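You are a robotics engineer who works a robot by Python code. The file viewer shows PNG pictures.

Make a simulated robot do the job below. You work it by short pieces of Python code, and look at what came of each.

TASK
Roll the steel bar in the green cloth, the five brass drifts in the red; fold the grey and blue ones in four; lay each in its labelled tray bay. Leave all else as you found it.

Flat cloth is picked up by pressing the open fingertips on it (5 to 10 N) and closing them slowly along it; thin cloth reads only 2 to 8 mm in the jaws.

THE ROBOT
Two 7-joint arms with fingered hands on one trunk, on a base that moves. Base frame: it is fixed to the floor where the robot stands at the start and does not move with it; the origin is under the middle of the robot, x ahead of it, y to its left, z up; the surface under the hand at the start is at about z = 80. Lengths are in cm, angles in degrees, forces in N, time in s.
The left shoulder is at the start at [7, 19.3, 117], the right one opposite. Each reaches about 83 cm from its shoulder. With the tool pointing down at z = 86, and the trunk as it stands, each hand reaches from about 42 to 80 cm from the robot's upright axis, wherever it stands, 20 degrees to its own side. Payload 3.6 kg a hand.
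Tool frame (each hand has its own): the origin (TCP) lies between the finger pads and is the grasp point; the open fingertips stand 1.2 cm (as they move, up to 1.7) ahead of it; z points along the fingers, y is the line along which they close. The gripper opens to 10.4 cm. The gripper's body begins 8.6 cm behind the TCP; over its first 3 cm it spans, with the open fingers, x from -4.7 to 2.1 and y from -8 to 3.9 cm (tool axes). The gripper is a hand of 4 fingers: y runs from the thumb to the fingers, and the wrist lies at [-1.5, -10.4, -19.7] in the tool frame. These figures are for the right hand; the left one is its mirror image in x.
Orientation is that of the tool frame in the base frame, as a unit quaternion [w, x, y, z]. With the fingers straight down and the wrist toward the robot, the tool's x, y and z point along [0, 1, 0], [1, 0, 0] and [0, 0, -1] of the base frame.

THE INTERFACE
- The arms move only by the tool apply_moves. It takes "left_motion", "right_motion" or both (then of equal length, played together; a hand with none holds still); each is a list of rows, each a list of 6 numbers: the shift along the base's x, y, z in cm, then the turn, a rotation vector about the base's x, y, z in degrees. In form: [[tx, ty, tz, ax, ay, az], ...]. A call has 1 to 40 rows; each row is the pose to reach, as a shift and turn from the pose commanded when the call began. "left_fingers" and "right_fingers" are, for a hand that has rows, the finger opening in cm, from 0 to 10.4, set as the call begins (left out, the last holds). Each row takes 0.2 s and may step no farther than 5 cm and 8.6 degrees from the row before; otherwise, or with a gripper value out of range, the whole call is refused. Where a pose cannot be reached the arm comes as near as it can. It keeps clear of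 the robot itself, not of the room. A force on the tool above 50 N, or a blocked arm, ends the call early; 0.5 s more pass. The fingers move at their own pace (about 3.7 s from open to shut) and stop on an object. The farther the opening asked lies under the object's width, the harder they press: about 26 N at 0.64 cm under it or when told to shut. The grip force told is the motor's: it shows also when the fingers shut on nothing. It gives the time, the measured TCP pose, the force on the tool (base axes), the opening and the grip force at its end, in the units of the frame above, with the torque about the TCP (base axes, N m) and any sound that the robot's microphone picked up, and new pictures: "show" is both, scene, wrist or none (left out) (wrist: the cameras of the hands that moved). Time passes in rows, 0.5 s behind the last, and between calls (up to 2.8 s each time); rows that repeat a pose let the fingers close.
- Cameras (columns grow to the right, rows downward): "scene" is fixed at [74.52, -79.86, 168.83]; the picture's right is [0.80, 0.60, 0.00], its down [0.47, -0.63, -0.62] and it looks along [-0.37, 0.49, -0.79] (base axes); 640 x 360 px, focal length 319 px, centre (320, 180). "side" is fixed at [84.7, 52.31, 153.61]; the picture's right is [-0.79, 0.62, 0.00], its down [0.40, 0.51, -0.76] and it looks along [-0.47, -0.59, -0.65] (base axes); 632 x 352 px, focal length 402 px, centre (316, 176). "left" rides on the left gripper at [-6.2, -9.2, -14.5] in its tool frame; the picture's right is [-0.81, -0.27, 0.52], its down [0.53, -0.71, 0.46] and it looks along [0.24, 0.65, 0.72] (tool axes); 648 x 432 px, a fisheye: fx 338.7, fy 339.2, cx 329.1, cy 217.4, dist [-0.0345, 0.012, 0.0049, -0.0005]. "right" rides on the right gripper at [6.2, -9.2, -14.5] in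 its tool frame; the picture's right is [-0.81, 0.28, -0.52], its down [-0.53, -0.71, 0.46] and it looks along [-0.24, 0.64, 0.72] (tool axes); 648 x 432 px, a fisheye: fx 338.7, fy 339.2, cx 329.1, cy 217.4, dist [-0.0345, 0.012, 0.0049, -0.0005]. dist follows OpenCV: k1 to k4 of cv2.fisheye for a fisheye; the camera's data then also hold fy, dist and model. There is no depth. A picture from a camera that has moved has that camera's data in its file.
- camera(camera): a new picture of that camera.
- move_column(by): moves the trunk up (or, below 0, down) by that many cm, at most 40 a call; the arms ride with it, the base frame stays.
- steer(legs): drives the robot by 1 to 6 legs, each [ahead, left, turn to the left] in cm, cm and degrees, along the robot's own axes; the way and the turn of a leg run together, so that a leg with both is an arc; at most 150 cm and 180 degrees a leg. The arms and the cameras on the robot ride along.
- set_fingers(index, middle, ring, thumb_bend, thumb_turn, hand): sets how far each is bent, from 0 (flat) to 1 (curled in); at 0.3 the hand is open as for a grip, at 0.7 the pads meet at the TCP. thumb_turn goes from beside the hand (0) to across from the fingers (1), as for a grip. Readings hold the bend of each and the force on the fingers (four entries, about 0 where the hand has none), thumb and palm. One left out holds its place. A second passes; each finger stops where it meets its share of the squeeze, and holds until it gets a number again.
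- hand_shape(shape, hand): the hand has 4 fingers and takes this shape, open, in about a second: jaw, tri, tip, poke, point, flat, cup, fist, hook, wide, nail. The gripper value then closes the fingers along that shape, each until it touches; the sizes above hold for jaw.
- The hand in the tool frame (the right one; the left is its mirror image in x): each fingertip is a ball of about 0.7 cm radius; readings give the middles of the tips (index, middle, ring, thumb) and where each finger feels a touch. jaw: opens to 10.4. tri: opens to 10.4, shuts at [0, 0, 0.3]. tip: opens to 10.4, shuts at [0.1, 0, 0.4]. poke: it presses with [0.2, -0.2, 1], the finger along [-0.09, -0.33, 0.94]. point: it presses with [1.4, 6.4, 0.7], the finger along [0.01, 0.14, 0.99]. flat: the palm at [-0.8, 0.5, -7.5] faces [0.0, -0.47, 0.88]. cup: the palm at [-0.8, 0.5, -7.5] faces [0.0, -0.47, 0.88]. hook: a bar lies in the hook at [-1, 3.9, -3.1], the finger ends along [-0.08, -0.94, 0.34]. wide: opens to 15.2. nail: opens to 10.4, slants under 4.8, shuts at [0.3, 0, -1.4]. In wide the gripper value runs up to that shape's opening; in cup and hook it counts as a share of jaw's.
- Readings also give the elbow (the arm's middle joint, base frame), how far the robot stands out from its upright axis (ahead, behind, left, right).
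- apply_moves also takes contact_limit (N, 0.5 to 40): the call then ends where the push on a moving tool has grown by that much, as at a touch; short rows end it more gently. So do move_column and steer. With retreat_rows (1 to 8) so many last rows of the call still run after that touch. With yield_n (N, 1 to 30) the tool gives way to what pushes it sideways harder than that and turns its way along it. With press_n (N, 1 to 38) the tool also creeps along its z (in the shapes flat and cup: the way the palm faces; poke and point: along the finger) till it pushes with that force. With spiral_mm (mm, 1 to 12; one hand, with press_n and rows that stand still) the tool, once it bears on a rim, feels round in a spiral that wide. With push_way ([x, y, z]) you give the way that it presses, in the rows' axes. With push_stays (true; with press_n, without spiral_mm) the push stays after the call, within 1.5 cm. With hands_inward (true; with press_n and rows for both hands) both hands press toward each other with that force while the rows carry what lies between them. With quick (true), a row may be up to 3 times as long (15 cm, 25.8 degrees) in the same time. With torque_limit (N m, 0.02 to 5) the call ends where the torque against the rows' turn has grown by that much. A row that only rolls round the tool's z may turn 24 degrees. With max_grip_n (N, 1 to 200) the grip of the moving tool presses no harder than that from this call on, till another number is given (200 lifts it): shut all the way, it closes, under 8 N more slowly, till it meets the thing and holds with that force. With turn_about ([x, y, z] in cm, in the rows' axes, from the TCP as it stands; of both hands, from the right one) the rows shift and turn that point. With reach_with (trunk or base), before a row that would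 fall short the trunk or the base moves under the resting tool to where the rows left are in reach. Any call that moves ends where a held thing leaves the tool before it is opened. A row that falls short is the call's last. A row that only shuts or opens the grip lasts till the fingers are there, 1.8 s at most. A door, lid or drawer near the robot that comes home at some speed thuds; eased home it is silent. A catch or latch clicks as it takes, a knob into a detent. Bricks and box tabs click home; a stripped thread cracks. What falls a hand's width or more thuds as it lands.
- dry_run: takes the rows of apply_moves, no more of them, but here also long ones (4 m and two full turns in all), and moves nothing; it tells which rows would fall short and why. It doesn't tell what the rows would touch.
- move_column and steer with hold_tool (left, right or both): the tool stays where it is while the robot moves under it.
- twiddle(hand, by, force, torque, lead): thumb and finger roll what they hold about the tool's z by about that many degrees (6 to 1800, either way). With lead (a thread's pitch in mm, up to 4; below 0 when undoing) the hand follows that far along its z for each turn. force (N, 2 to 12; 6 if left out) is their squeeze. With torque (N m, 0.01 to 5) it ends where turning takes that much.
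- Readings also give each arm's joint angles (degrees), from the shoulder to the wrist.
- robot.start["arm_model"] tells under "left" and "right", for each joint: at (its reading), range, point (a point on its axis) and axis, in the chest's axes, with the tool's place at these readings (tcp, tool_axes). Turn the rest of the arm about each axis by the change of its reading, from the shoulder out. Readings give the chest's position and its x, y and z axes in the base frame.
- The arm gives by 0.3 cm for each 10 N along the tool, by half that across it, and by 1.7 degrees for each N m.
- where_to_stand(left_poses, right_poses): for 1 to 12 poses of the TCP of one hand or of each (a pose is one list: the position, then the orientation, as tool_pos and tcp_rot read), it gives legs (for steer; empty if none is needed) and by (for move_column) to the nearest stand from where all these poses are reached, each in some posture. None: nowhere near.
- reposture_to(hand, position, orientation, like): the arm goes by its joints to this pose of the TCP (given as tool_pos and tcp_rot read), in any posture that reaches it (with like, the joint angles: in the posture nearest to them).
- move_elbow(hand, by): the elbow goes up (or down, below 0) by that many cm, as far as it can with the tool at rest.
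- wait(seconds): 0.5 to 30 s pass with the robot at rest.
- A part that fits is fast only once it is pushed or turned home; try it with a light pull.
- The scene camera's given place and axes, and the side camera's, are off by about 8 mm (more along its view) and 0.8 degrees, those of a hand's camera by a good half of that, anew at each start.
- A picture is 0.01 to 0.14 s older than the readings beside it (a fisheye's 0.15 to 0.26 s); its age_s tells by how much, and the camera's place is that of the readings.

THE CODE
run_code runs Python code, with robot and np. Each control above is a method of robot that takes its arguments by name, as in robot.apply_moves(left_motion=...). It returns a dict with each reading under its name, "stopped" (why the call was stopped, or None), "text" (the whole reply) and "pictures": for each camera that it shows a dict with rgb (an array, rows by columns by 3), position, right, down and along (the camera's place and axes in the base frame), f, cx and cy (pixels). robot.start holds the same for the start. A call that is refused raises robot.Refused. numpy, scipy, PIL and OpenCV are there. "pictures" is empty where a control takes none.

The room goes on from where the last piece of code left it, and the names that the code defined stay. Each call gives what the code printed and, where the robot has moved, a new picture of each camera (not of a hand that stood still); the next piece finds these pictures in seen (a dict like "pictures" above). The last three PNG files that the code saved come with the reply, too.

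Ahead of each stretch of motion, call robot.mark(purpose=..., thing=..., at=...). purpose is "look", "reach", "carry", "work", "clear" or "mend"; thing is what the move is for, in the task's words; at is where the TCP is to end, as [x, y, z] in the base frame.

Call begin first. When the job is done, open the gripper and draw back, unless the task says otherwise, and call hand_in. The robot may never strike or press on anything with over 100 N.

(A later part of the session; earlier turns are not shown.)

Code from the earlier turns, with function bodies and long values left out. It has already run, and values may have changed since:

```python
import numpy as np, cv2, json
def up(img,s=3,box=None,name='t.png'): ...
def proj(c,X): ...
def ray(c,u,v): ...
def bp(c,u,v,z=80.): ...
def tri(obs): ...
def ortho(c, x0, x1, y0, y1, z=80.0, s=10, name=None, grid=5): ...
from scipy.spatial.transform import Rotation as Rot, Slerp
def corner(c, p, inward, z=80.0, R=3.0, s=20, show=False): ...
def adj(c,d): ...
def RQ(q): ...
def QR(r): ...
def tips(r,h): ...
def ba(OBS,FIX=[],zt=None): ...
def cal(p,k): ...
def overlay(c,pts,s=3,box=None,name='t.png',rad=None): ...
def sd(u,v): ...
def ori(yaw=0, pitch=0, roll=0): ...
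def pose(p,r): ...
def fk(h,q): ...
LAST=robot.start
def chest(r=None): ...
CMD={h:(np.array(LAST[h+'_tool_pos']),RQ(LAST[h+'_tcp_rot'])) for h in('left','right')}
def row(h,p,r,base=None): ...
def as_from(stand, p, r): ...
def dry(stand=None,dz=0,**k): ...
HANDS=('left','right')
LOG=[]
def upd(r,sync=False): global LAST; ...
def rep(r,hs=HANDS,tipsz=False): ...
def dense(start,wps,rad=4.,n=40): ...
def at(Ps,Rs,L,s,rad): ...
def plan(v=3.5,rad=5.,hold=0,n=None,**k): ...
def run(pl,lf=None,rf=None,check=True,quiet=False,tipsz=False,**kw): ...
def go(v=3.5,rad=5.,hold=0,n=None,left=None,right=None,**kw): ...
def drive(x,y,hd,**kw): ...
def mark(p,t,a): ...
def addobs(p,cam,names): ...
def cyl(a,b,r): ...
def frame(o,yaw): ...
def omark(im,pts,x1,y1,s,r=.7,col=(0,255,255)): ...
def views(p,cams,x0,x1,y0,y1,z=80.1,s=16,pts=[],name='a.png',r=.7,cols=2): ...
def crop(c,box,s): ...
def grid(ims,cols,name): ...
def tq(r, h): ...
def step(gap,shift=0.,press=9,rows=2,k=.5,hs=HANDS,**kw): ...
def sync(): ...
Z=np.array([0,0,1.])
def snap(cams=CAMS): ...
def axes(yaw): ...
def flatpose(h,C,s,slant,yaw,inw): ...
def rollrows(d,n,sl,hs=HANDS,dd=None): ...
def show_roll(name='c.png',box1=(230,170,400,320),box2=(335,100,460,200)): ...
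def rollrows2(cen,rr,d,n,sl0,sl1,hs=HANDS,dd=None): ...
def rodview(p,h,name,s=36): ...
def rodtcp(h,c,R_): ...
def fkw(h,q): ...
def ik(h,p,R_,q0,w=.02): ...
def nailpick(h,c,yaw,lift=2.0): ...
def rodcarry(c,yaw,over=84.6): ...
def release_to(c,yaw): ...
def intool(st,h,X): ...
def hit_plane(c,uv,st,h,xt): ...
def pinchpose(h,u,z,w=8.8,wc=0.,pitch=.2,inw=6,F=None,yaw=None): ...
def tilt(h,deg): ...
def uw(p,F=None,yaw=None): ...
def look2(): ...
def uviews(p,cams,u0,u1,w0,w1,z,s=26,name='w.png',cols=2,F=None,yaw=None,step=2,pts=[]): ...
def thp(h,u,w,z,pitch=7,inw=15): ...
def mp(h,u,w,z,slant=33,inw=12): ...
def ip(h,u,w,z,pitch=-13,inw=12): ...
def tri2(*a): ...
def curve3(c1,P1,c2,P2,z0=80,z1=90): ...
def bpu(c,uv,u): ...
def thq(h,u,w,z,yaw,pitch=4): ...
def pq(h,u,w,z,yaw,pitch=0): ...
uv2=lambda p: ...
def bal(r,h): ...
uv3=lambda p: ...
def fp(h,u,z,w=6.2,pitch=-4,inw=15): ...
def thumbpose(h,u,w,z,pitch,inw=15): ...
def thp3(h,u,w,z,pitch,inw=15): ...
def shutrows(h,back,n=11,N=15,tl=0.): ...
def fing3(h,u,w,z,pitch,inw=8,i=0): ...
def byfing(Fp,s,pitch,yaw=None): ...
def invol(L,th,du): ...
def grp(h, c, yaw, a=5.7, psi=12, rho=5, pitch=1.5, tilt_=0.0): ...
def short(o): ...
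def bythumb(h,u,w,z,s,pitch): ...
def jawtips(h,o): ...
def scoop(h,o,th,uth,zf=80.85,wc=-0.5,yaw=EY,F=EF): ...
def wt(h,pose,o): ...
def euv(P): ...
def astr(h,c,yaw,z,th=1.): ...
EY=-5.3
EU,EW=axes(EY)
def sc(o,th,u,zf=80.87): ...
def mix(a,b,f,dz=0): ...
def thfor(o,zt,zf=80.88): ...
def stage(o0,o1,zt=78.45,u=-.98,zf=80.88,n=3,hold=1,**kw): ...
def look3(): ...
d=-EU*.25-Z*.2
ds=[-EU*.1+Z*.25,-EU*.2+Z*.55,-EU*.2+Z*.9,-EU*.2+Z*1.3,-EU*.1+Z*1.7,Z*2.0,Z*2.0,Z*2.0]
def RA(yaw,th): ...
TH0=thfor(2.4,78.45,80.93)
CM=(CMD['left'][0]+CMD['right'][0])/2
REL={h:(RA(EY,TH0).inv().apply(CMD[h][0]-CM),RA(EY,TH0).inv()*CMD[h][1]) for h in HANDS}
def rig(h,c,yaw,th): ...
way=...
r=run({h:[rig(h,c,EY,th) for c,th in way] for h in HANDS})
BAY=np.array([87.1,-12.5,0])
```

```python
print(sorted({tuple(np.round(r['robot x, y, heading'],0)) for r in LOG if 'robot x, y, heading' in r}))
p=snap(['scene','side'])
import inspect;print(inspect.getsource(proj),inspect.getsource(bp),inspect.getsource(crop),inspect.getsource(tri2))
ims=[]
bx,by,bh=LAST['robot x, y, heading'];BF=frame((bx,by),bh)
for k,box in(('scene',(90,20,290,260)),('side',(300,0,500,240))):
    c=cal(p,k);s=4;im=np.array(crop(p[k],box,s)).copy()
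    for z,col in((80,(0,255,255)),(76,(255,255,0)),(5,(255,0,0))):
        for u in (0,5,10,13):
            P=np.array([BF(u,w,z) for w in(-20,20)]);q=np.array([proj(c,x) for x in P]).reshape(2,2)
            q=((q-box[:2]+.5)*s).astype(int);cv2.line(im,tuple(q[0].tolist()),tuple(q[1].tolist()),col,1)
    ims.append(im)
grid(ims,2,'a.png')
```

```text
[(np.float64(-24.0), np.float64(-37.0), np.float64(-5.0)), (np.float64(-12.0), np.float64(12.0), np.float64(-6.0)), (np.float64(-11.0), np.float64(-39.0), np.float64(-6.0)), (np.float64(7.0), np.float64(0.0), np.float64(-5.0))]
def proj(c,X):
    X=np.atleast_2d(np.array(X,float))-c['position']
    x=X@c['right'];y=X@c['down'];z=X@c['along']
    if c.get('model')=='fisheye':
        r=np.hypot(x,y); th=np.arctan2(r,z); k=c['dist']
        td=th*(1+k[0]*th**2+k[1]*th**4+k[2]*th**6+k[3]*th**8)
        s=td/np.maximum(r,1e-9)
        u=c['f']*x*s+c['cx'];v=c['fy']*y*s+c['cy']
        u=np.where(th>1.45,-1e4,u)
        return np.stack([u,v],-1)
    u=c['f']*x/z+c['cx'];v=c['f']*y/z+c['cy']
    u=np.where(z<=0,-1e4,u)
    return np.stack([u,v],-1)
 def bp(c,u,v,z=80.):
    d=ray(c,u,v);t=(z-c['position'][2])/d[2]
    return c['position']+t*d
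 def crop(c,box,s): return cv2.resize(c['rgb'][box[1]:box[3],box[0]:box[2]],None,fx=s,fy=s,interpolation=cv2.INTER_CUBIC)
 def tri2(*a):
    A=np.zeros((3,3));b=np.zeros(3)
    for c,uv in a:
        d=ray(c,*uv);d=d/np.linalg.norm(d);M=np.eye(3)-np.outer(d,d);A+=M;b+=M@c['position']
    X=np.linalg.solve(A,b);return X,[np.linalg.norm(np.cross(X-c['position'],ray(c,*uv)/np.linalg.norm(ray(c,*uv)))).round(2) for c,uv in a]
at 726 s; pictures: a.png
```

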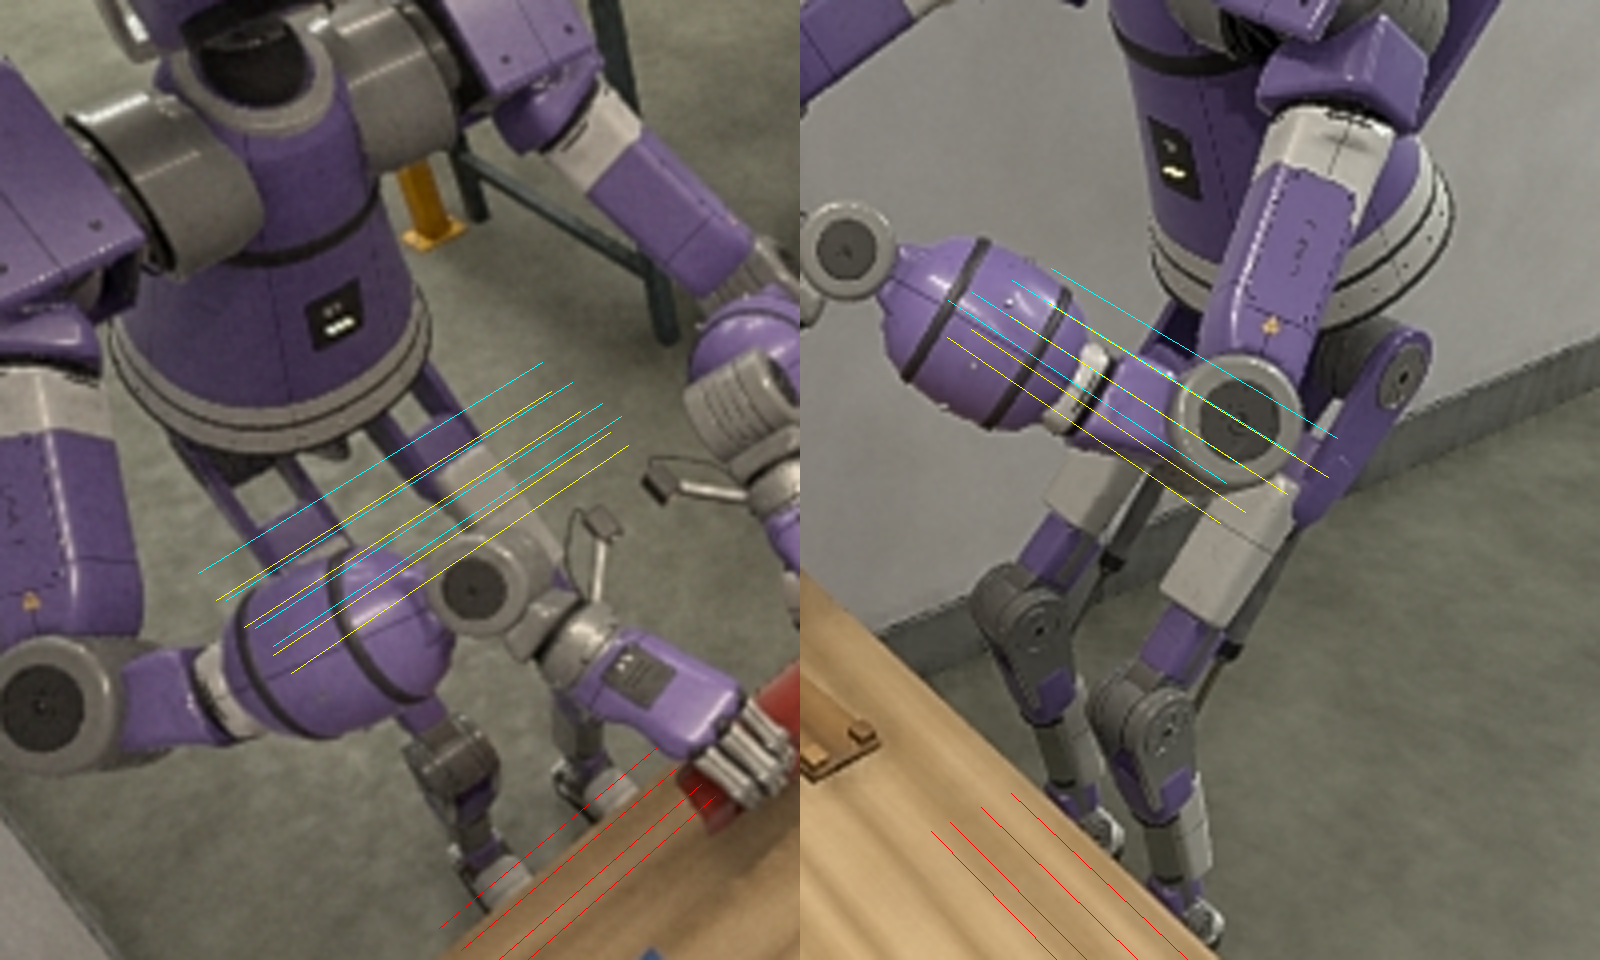

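```python
mark('carry','red roll of drifts',[86.8,-16.8,81.7])
r=drive(14,-6.6,-4.6)
for h in HANDS: print(h,r.get(h+'_touch'),r[h+'_fingertips'])
p=snap()
TF=frame(BAY[:2],-4.6)
uviews(p,['left','right','scene','side'],-12,12,-19,19,83.6,s=22,name='w.png',F=TF,yaw=-4.6)
```

```text
t 744.0 stopped None base [13.57, -6.35, -4.7] chest [18.99, -6.6, 118.07]
  left [75.03, -7.52, 91.84] F [-0.2, -1.5, -6.7] T [-0.03, -0.01, -0.03] gap 1.4 grip 19.6 ff [1.9, 0.4, 0.0, 0.0, 0.1, 0.0] q [63.2, 23.3, -39.9, 106.9, 11.7, -63.9, 47.4]
  right [74.24, -16.15, 91.88] F [0.7, 2.6, -4.7] T [-0.01, -0.06, -0.05] gap 1.73 grip 20.0 ff [0.4, 0.4, 0.1, 0.0, 1.0, 0.1] q [71.7, 32.5, -52.7, 108.0, 13.3, -61.4, 61.3]
left [[-0.73, 1.69, -1.14], [0.98, 0.46, -0.02], None, None] [[-0.51, 1.43, 0.42], [1.18, 1.16, 0.37], [2.78, 0.91, -0.1], [-0.08, -1.36, 0.24]]
right [[0.83, 1.06, 0.06], [-1.04, 0.79, -0.09], None, [0.19, -0.95, -0.9]] [[0.78, 1.58, 0.42], [-1.03, 1.28, 0.25], [-2.68, 1.19, 0.01], [0.17, -1.1, 0.15]]
at 746 s; pictures: scene, right, left, side, w.png
```

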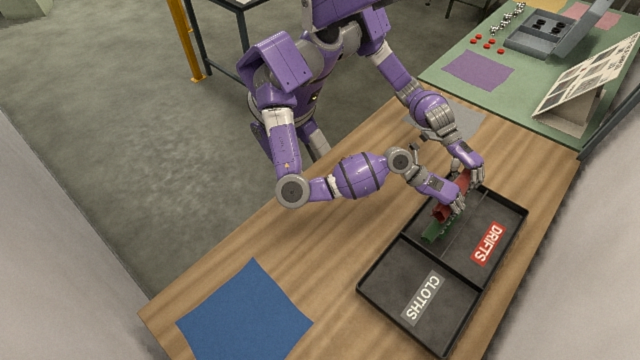

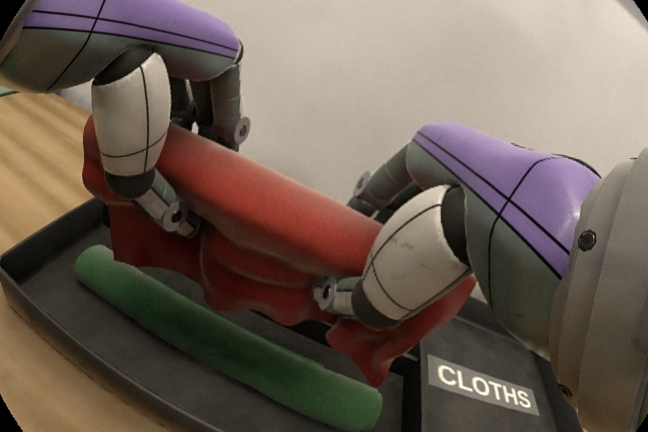

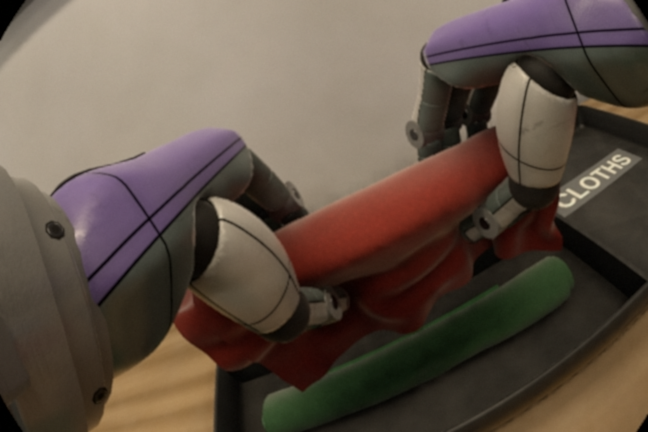

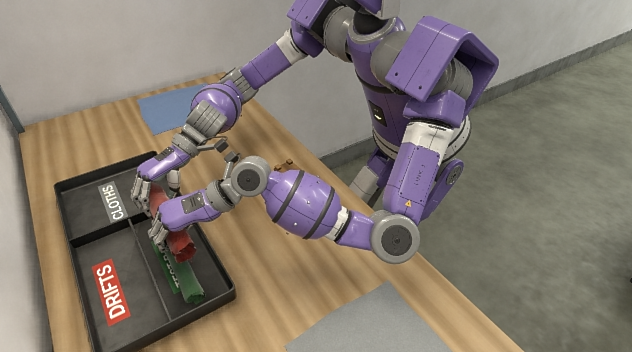

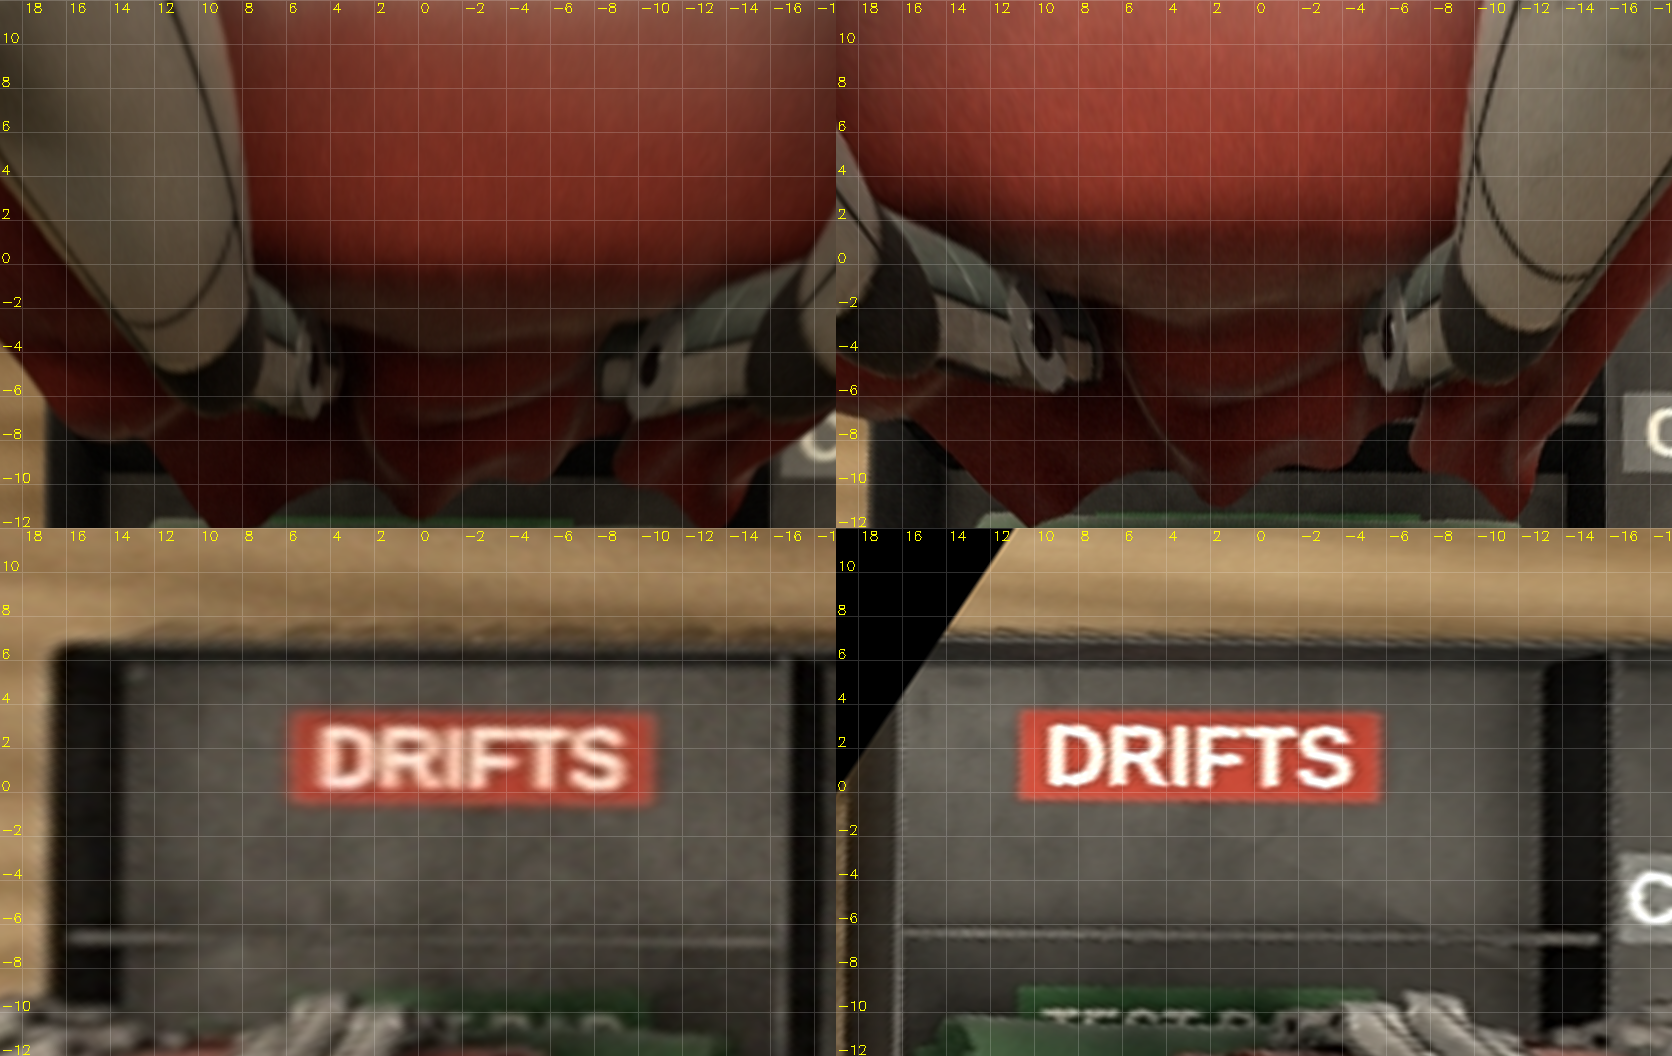

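```python
def tp(h,pose): return pose
print([ (lambda X:(np.round(uw(X[0],TF,-4.6),2),X[0][2].round(2),X[1]))(tri2((cal(p,'left'),a),(cal(p,'right'),b))) for a,b in(((305,391),(115,262)),((561,251),(378,386)))])
CM=(CMD['left'][0]+CMD['right'][0])/2;TH1=TH0-21.4
c0=uw(CM,TF,-4.6);print(c0)
# keep the two hands' relative pose exactly as commanded before
Y0=EY+(-4.7+5.0)
way=[(-11.3,91.9,22.2),(-9,91.8,21.2),(-6.3,91.4,20),(-3.5,90.8,18.7),(-.8,89.9,17.4),(1.4,88.8,16.2),(2.8,87.6,15.2),(3.4,86.5,14.4),(3.3,85.5,13.5),(2.8,84.7,12.4),(2.1,84.0,11),(1.4,83.4,9.5),(.8,82.95,8)]
pl={h:[rig(h,TF(u,-.1*min(1,(i+1)/5)+c0[1]*max(0,1-(i+1)/5),z),-4.8,th) for i,(u,z,th) in enumerate(way)] for h in HANDS}
r=run(pl)
for h in HANDS: print(h,tips(r,h).round(2).tolist())
p=snap()
grid([crop(p['left'],(120,60,648,432),1.8),crop(p['right'],(20,60,548,432),1.8)],2,'c.png')
grid([crop(p['side'],(70,220,190,340),7),crop(p['scene'],(430,180,550,300),7)],2,'d.png')
```

```text
[(array([-15.2 ,   7.5 ,  87.32]), np.float64(87.32), [np.float64(0.12), np.float64(0.12)]), (array([-15.91,  -9.49,  88.53]), np.float64(88.53), [np.float64(0.29), np.float64(0.29)])]
[-12.478181    -0.33682164  91.86      ]
t 753.3 stopped None base [13.53, -6.38, -4.7] chest [18.79, -6.8, 118.09]
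  left [88.07, -8.54, 82.98] F [0.3, -1.2, -6.0] T [0.03, 0.07, -0.01] gap 1.37 grip 19.6 ff [2.8, 0.4, 0.1, 0.0, 0.3, 0.0] q [85.0, 5.3, -40.9, 42.8, 32.6, -43.7, 24.3]
  right [87.31, -17.2, 83.04] F [0.4, 1.1, -4.0] T [0.01, -0.03, -0.05] gap 1.73 grip 20.1 ff [0.8, 0.6, 0.1, 0.0, 1.0, 0.0] q [89.0, 10.2, -56.4, 44.1, 42.2, -40.4, 31.7]
left [[89.43, -9.27, 82.9], [89.44, -7.67, 82.5], [89.42, -5.98, 82.52], [86.9, -8.55, 82.71]]
right [[89.03, -16.41, 83.16], [88.62, -18.18, 82.73], [88.5, -19.83, 82.53], [86.28, -17.05, 82.79]]
at 754 s; pictures: scene, right, left, side, c.png, d.png
```

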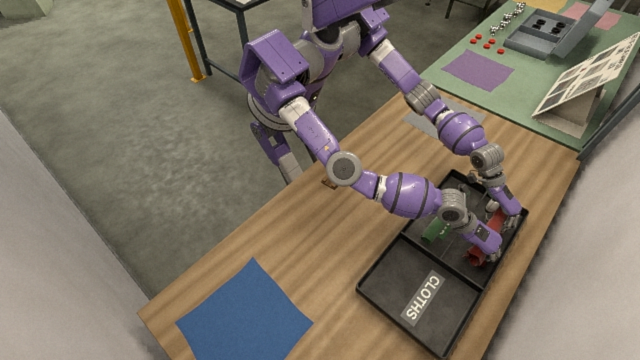

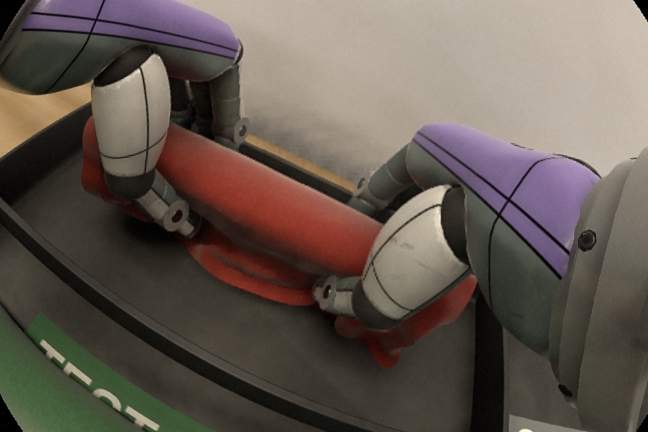

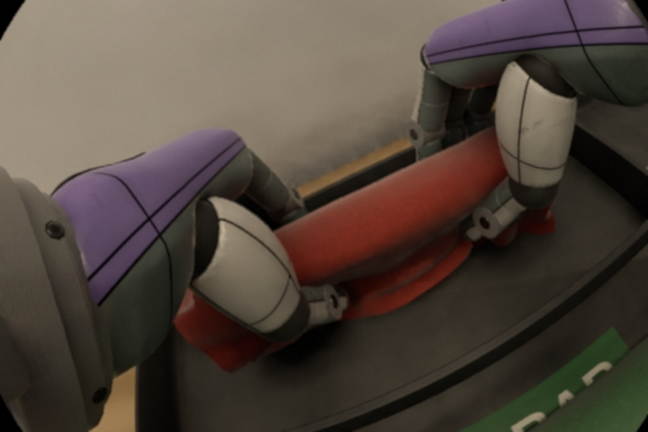

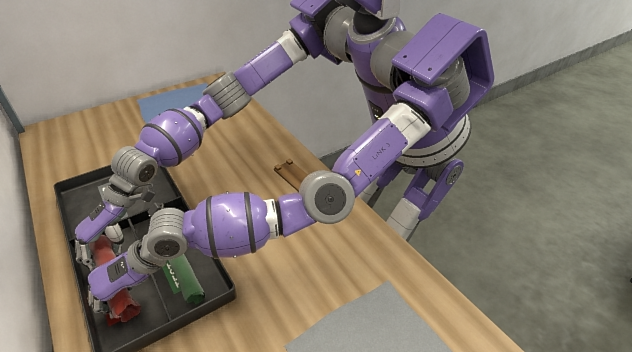

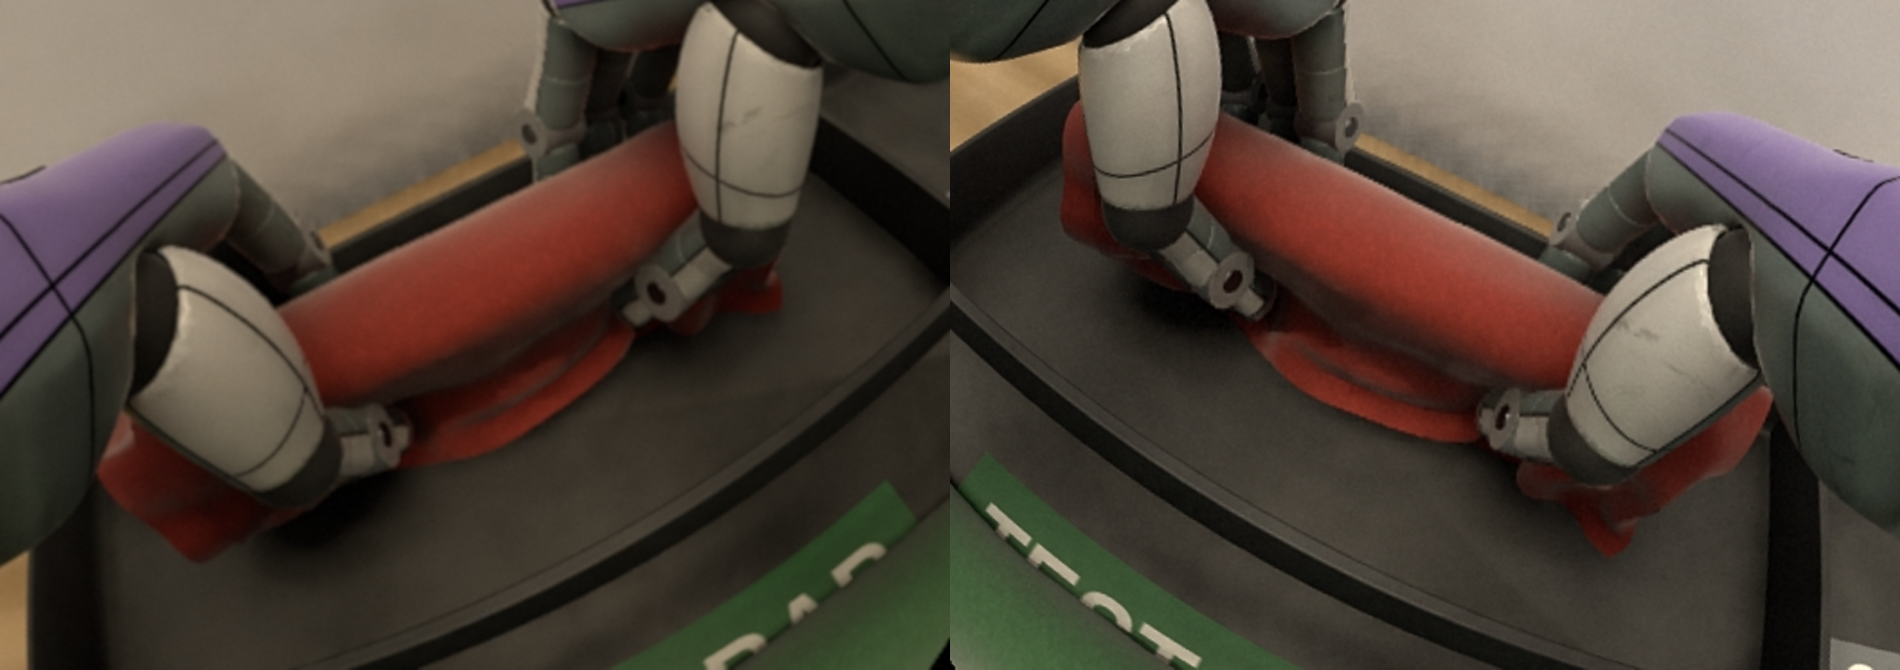

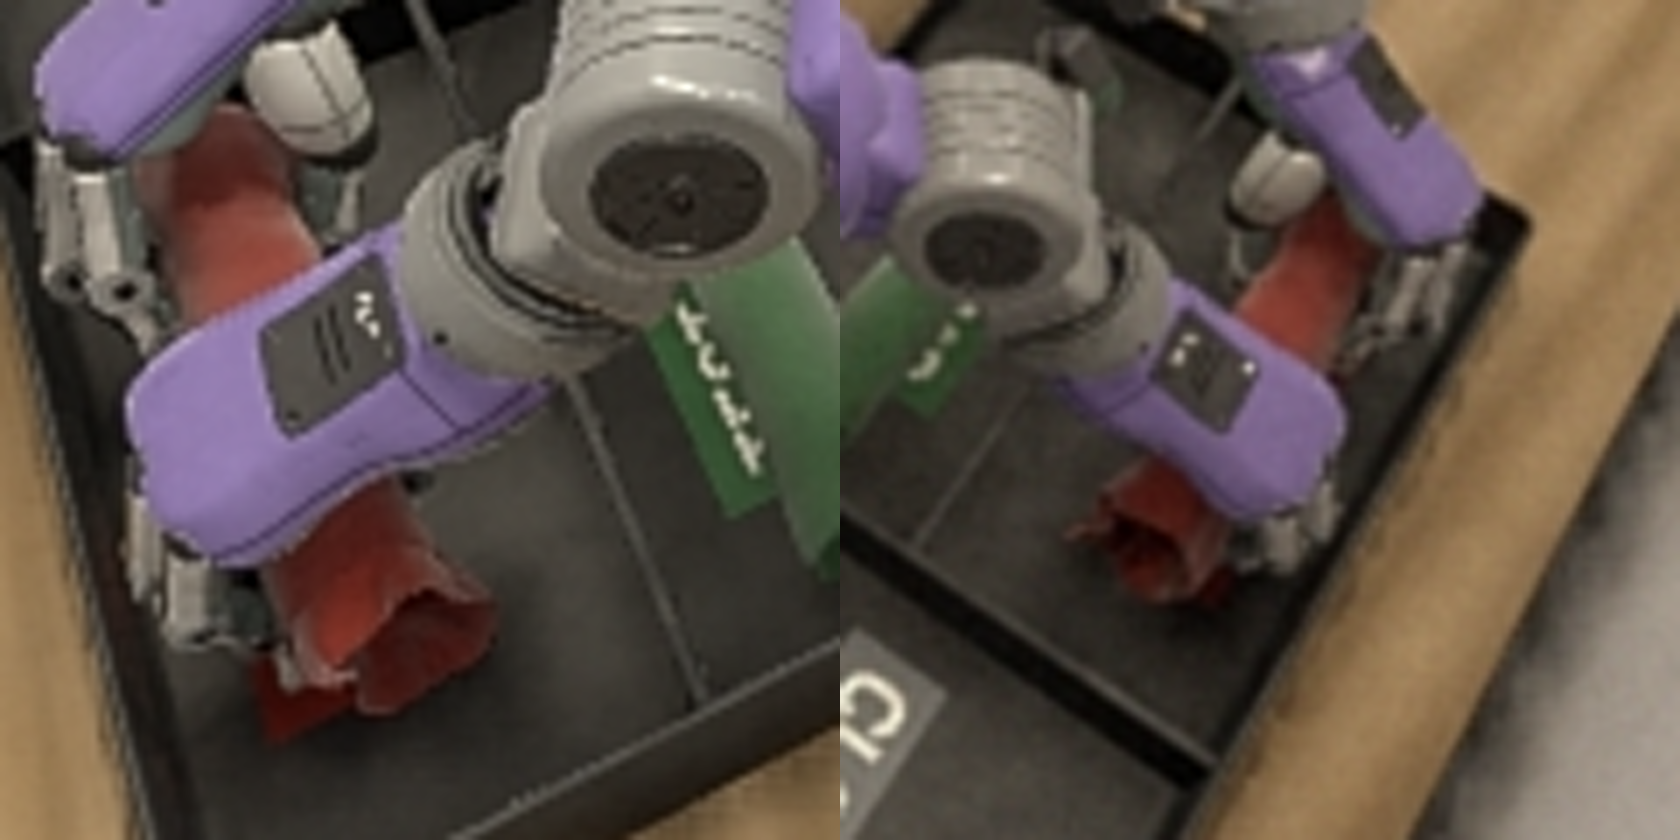

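```python
way=[(.45,82.7,7.3),(.15,82.45,6.6),(-.05,82.2,6),(-.15,82.0,6),(-.2,81.85,6),(-.2,81.7,6),(-.2,81.55,6)]
pl={h:[rig(h,TF(u,-.1,z),-4.8,th) for (u,z,th) in way] for h in HANDS}
r=run(pl,contact_limit=5)
for h in HANDS: print(h,tips(r,h).round(2).tolist(),r.get(h+'_touch'))
p=snap()
grid([crop(p['left'],(120,60,648,432),1.8),crop(p['right'],(20,60,548,432),1.8)],2,'c.png')
grid([crop(p['side'],(70,220,190,340),7),crop(p['scene'],(430,180,550,300),7)],2,'d.png')
```

```text
t 756.0 stopped None base [13.53, -6.38, -4.7] chest [18.71, -6.8, 118.1]
  left [87.05, -8.44, 81.73] F [0.2, -0.7, -4.0] T [0.08, 0.08, 0.01] gap 1.4 grip 20.0 ff [3.0, 0.4, 0.8, 0.0, 0.4, 0.0] q [83.7, 5.6, -40.8, 43.7, 32.7, -44.8, 24.7]
  right [86.36, -17.09, 81.78] F [-1.4, -0.1, -0.9] T [-0.04, -0.09, -0.05] gap 1.73 grip 20.1 ff [0.6, 0.5, 1.3, 0.0, 1.0, 0.1] q [87.9, 10.3, -56.2, 44.2, 43.1, -41.2, 31.3]
left [[88.41, -9.17, 81.6], [88.4, -7.56, 81.2], [88.37, -5.88, 81.23], [85.88, -8.46, 81.5]] [[-0.63, 1.64, -1.24], [1.04, 0.6, -0.09], [3.25, 0.68, 0.67], [-0.2, -0.82, -0.73]]
right [[88.08, -16.3, 81.84], [87.66, -18.06, 81.42], [87.51, -19.74, 81.28], [85.32, -16.94, 81.56]] [[0.87, 1.24, -0.02], [-1.01, 0.78, -0.09], [-3.04, 0.94, 0.52], [0.23, -0.86, -1.06]]
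at 756 s; pictures: scene, right, left, side, c.png, d.png
```

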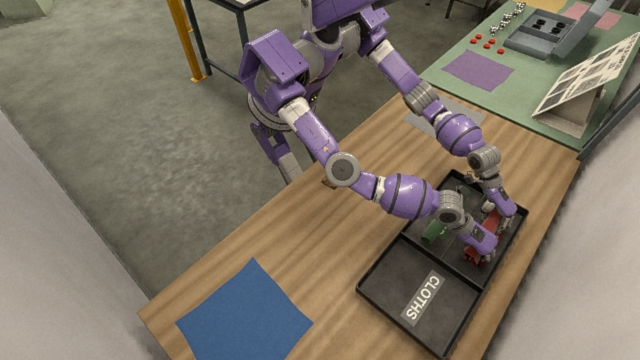

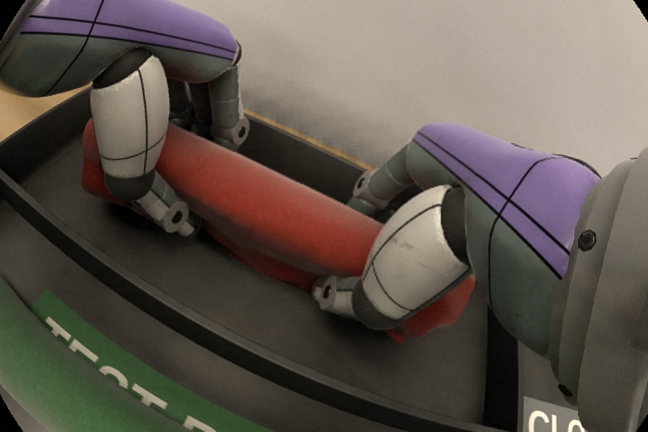

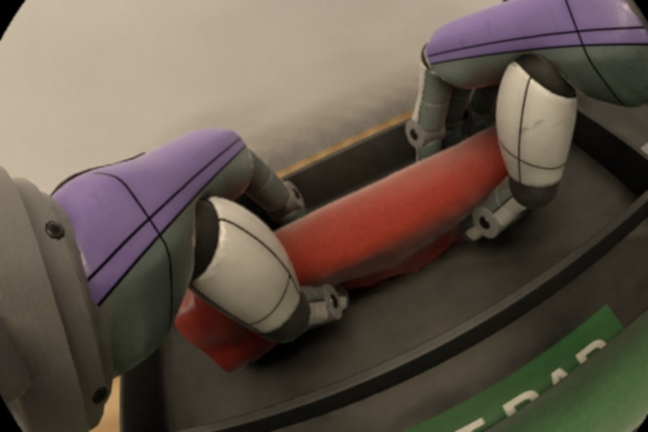

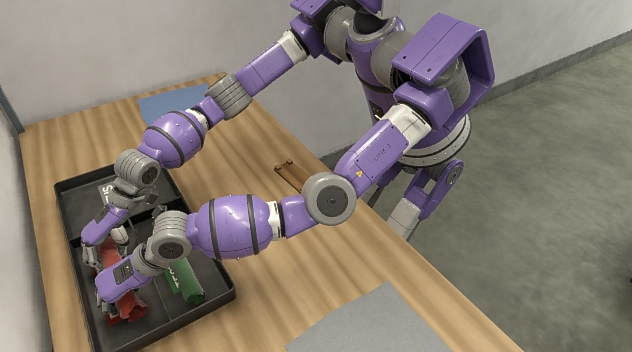

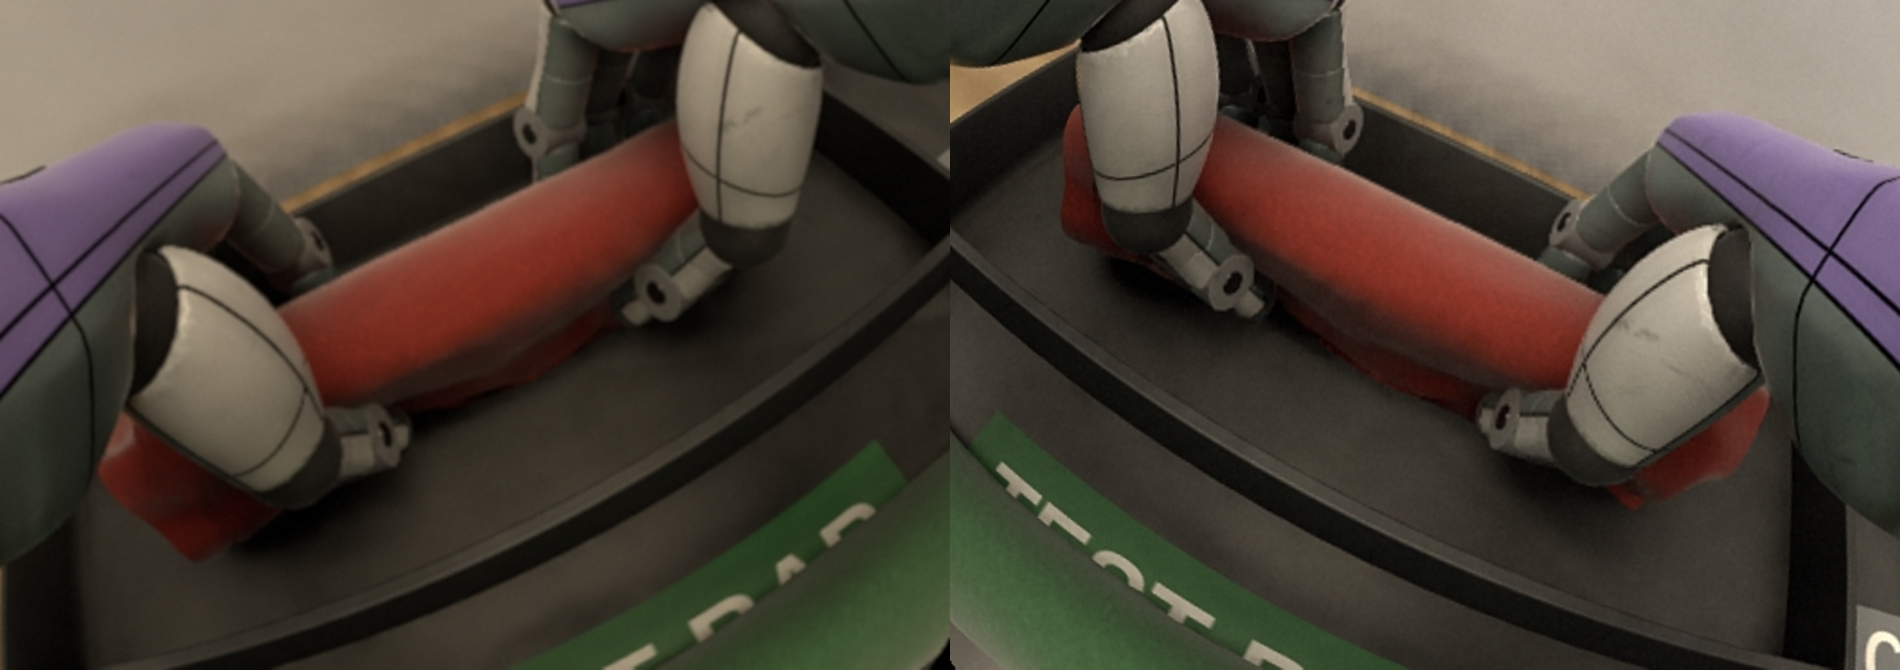

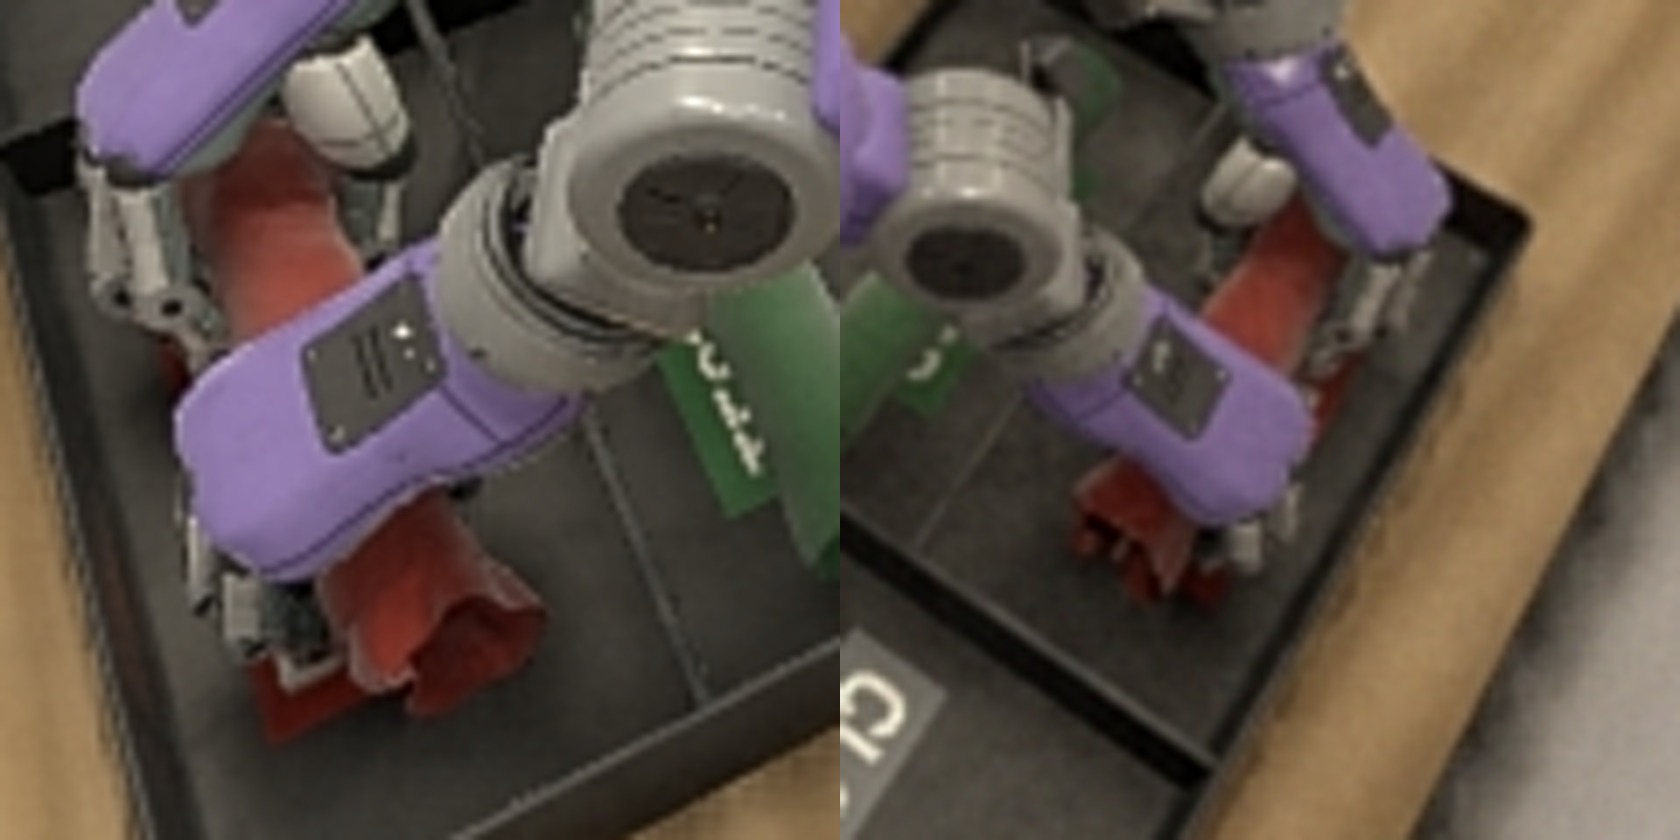

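```python
mark('clear','red roll of drifts',TF(0,-4.4,88))
way=[(-.15,81.75,6),(-.1,81.8,5.6),(-.05,81.82,5.2),(0,81.83,4.8),(0,81.83,4.5),(0,81.83,4.5),(0,81.83,4.5)]
pl={h:[rig(h,TF(u,-.1,z),-4.8,th) for (u,z,th) in way] for h in HANDS}
r=run(pl,lf=5.2,rf=5.2)
for h in HANDS: print(h,tips(r,h).round(2).tolist(),r.get(h+'_touch'))
p=snap()
grid([crop(p['left'],(120,60,648,432),1.8),crop(p['right'],(20,60,548,432),1.8)],2,'c.png')
grid([crop(p['side'],(70,220,190,340),7),crop(p['scene'],(430,180,550,300),7)],2,'d.png')
```

```text
t 757.8 stopped None base [13.54, -6.38, -4.7] chest [18.6, -6.78, 118.11]
  left [87.18, -8.46, 82.27] F [0.0, -0.3, 5.1] T [0.06, 0.08, -0.1] gap 4.18 grip 3.3 ff [0.0, 0.2, 0.1, 0.0, 0.0, 0.0] q [85.9, 4.4, -40.3, 40.2, 34.8, -46.1, 22.6]
  right [86.51, -17.11, 82.24] F [0.2, -0.2, 3.9] T [-0.02, -0.07, 0.09] gap 4.14 grip 4.1 ff [0.1, 0.2, 0.3, 0.1, 1.0, 0.1] q [89.2, 9.3, -55.8, 41.6, 45.3, -42.0, 28.8]
left [[89.73, -9.49, 82.24], [90.17, -7.9, 81.82], [90.3, -6.2, 81.74], [84.42, -8.34, 81.82]] None
right [[89.01, -16.56, 82.34], [89.3, -18.12, 81.9], [89.26, -19.82, 81.66], [83.79, -16.87, 81.7]] [None, None, [-2.79, 2.15, 0.38], [0.05, -2.12, 0.55]]
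at 760 s; pictures: scene, right, left, side, c.png, d.png
```

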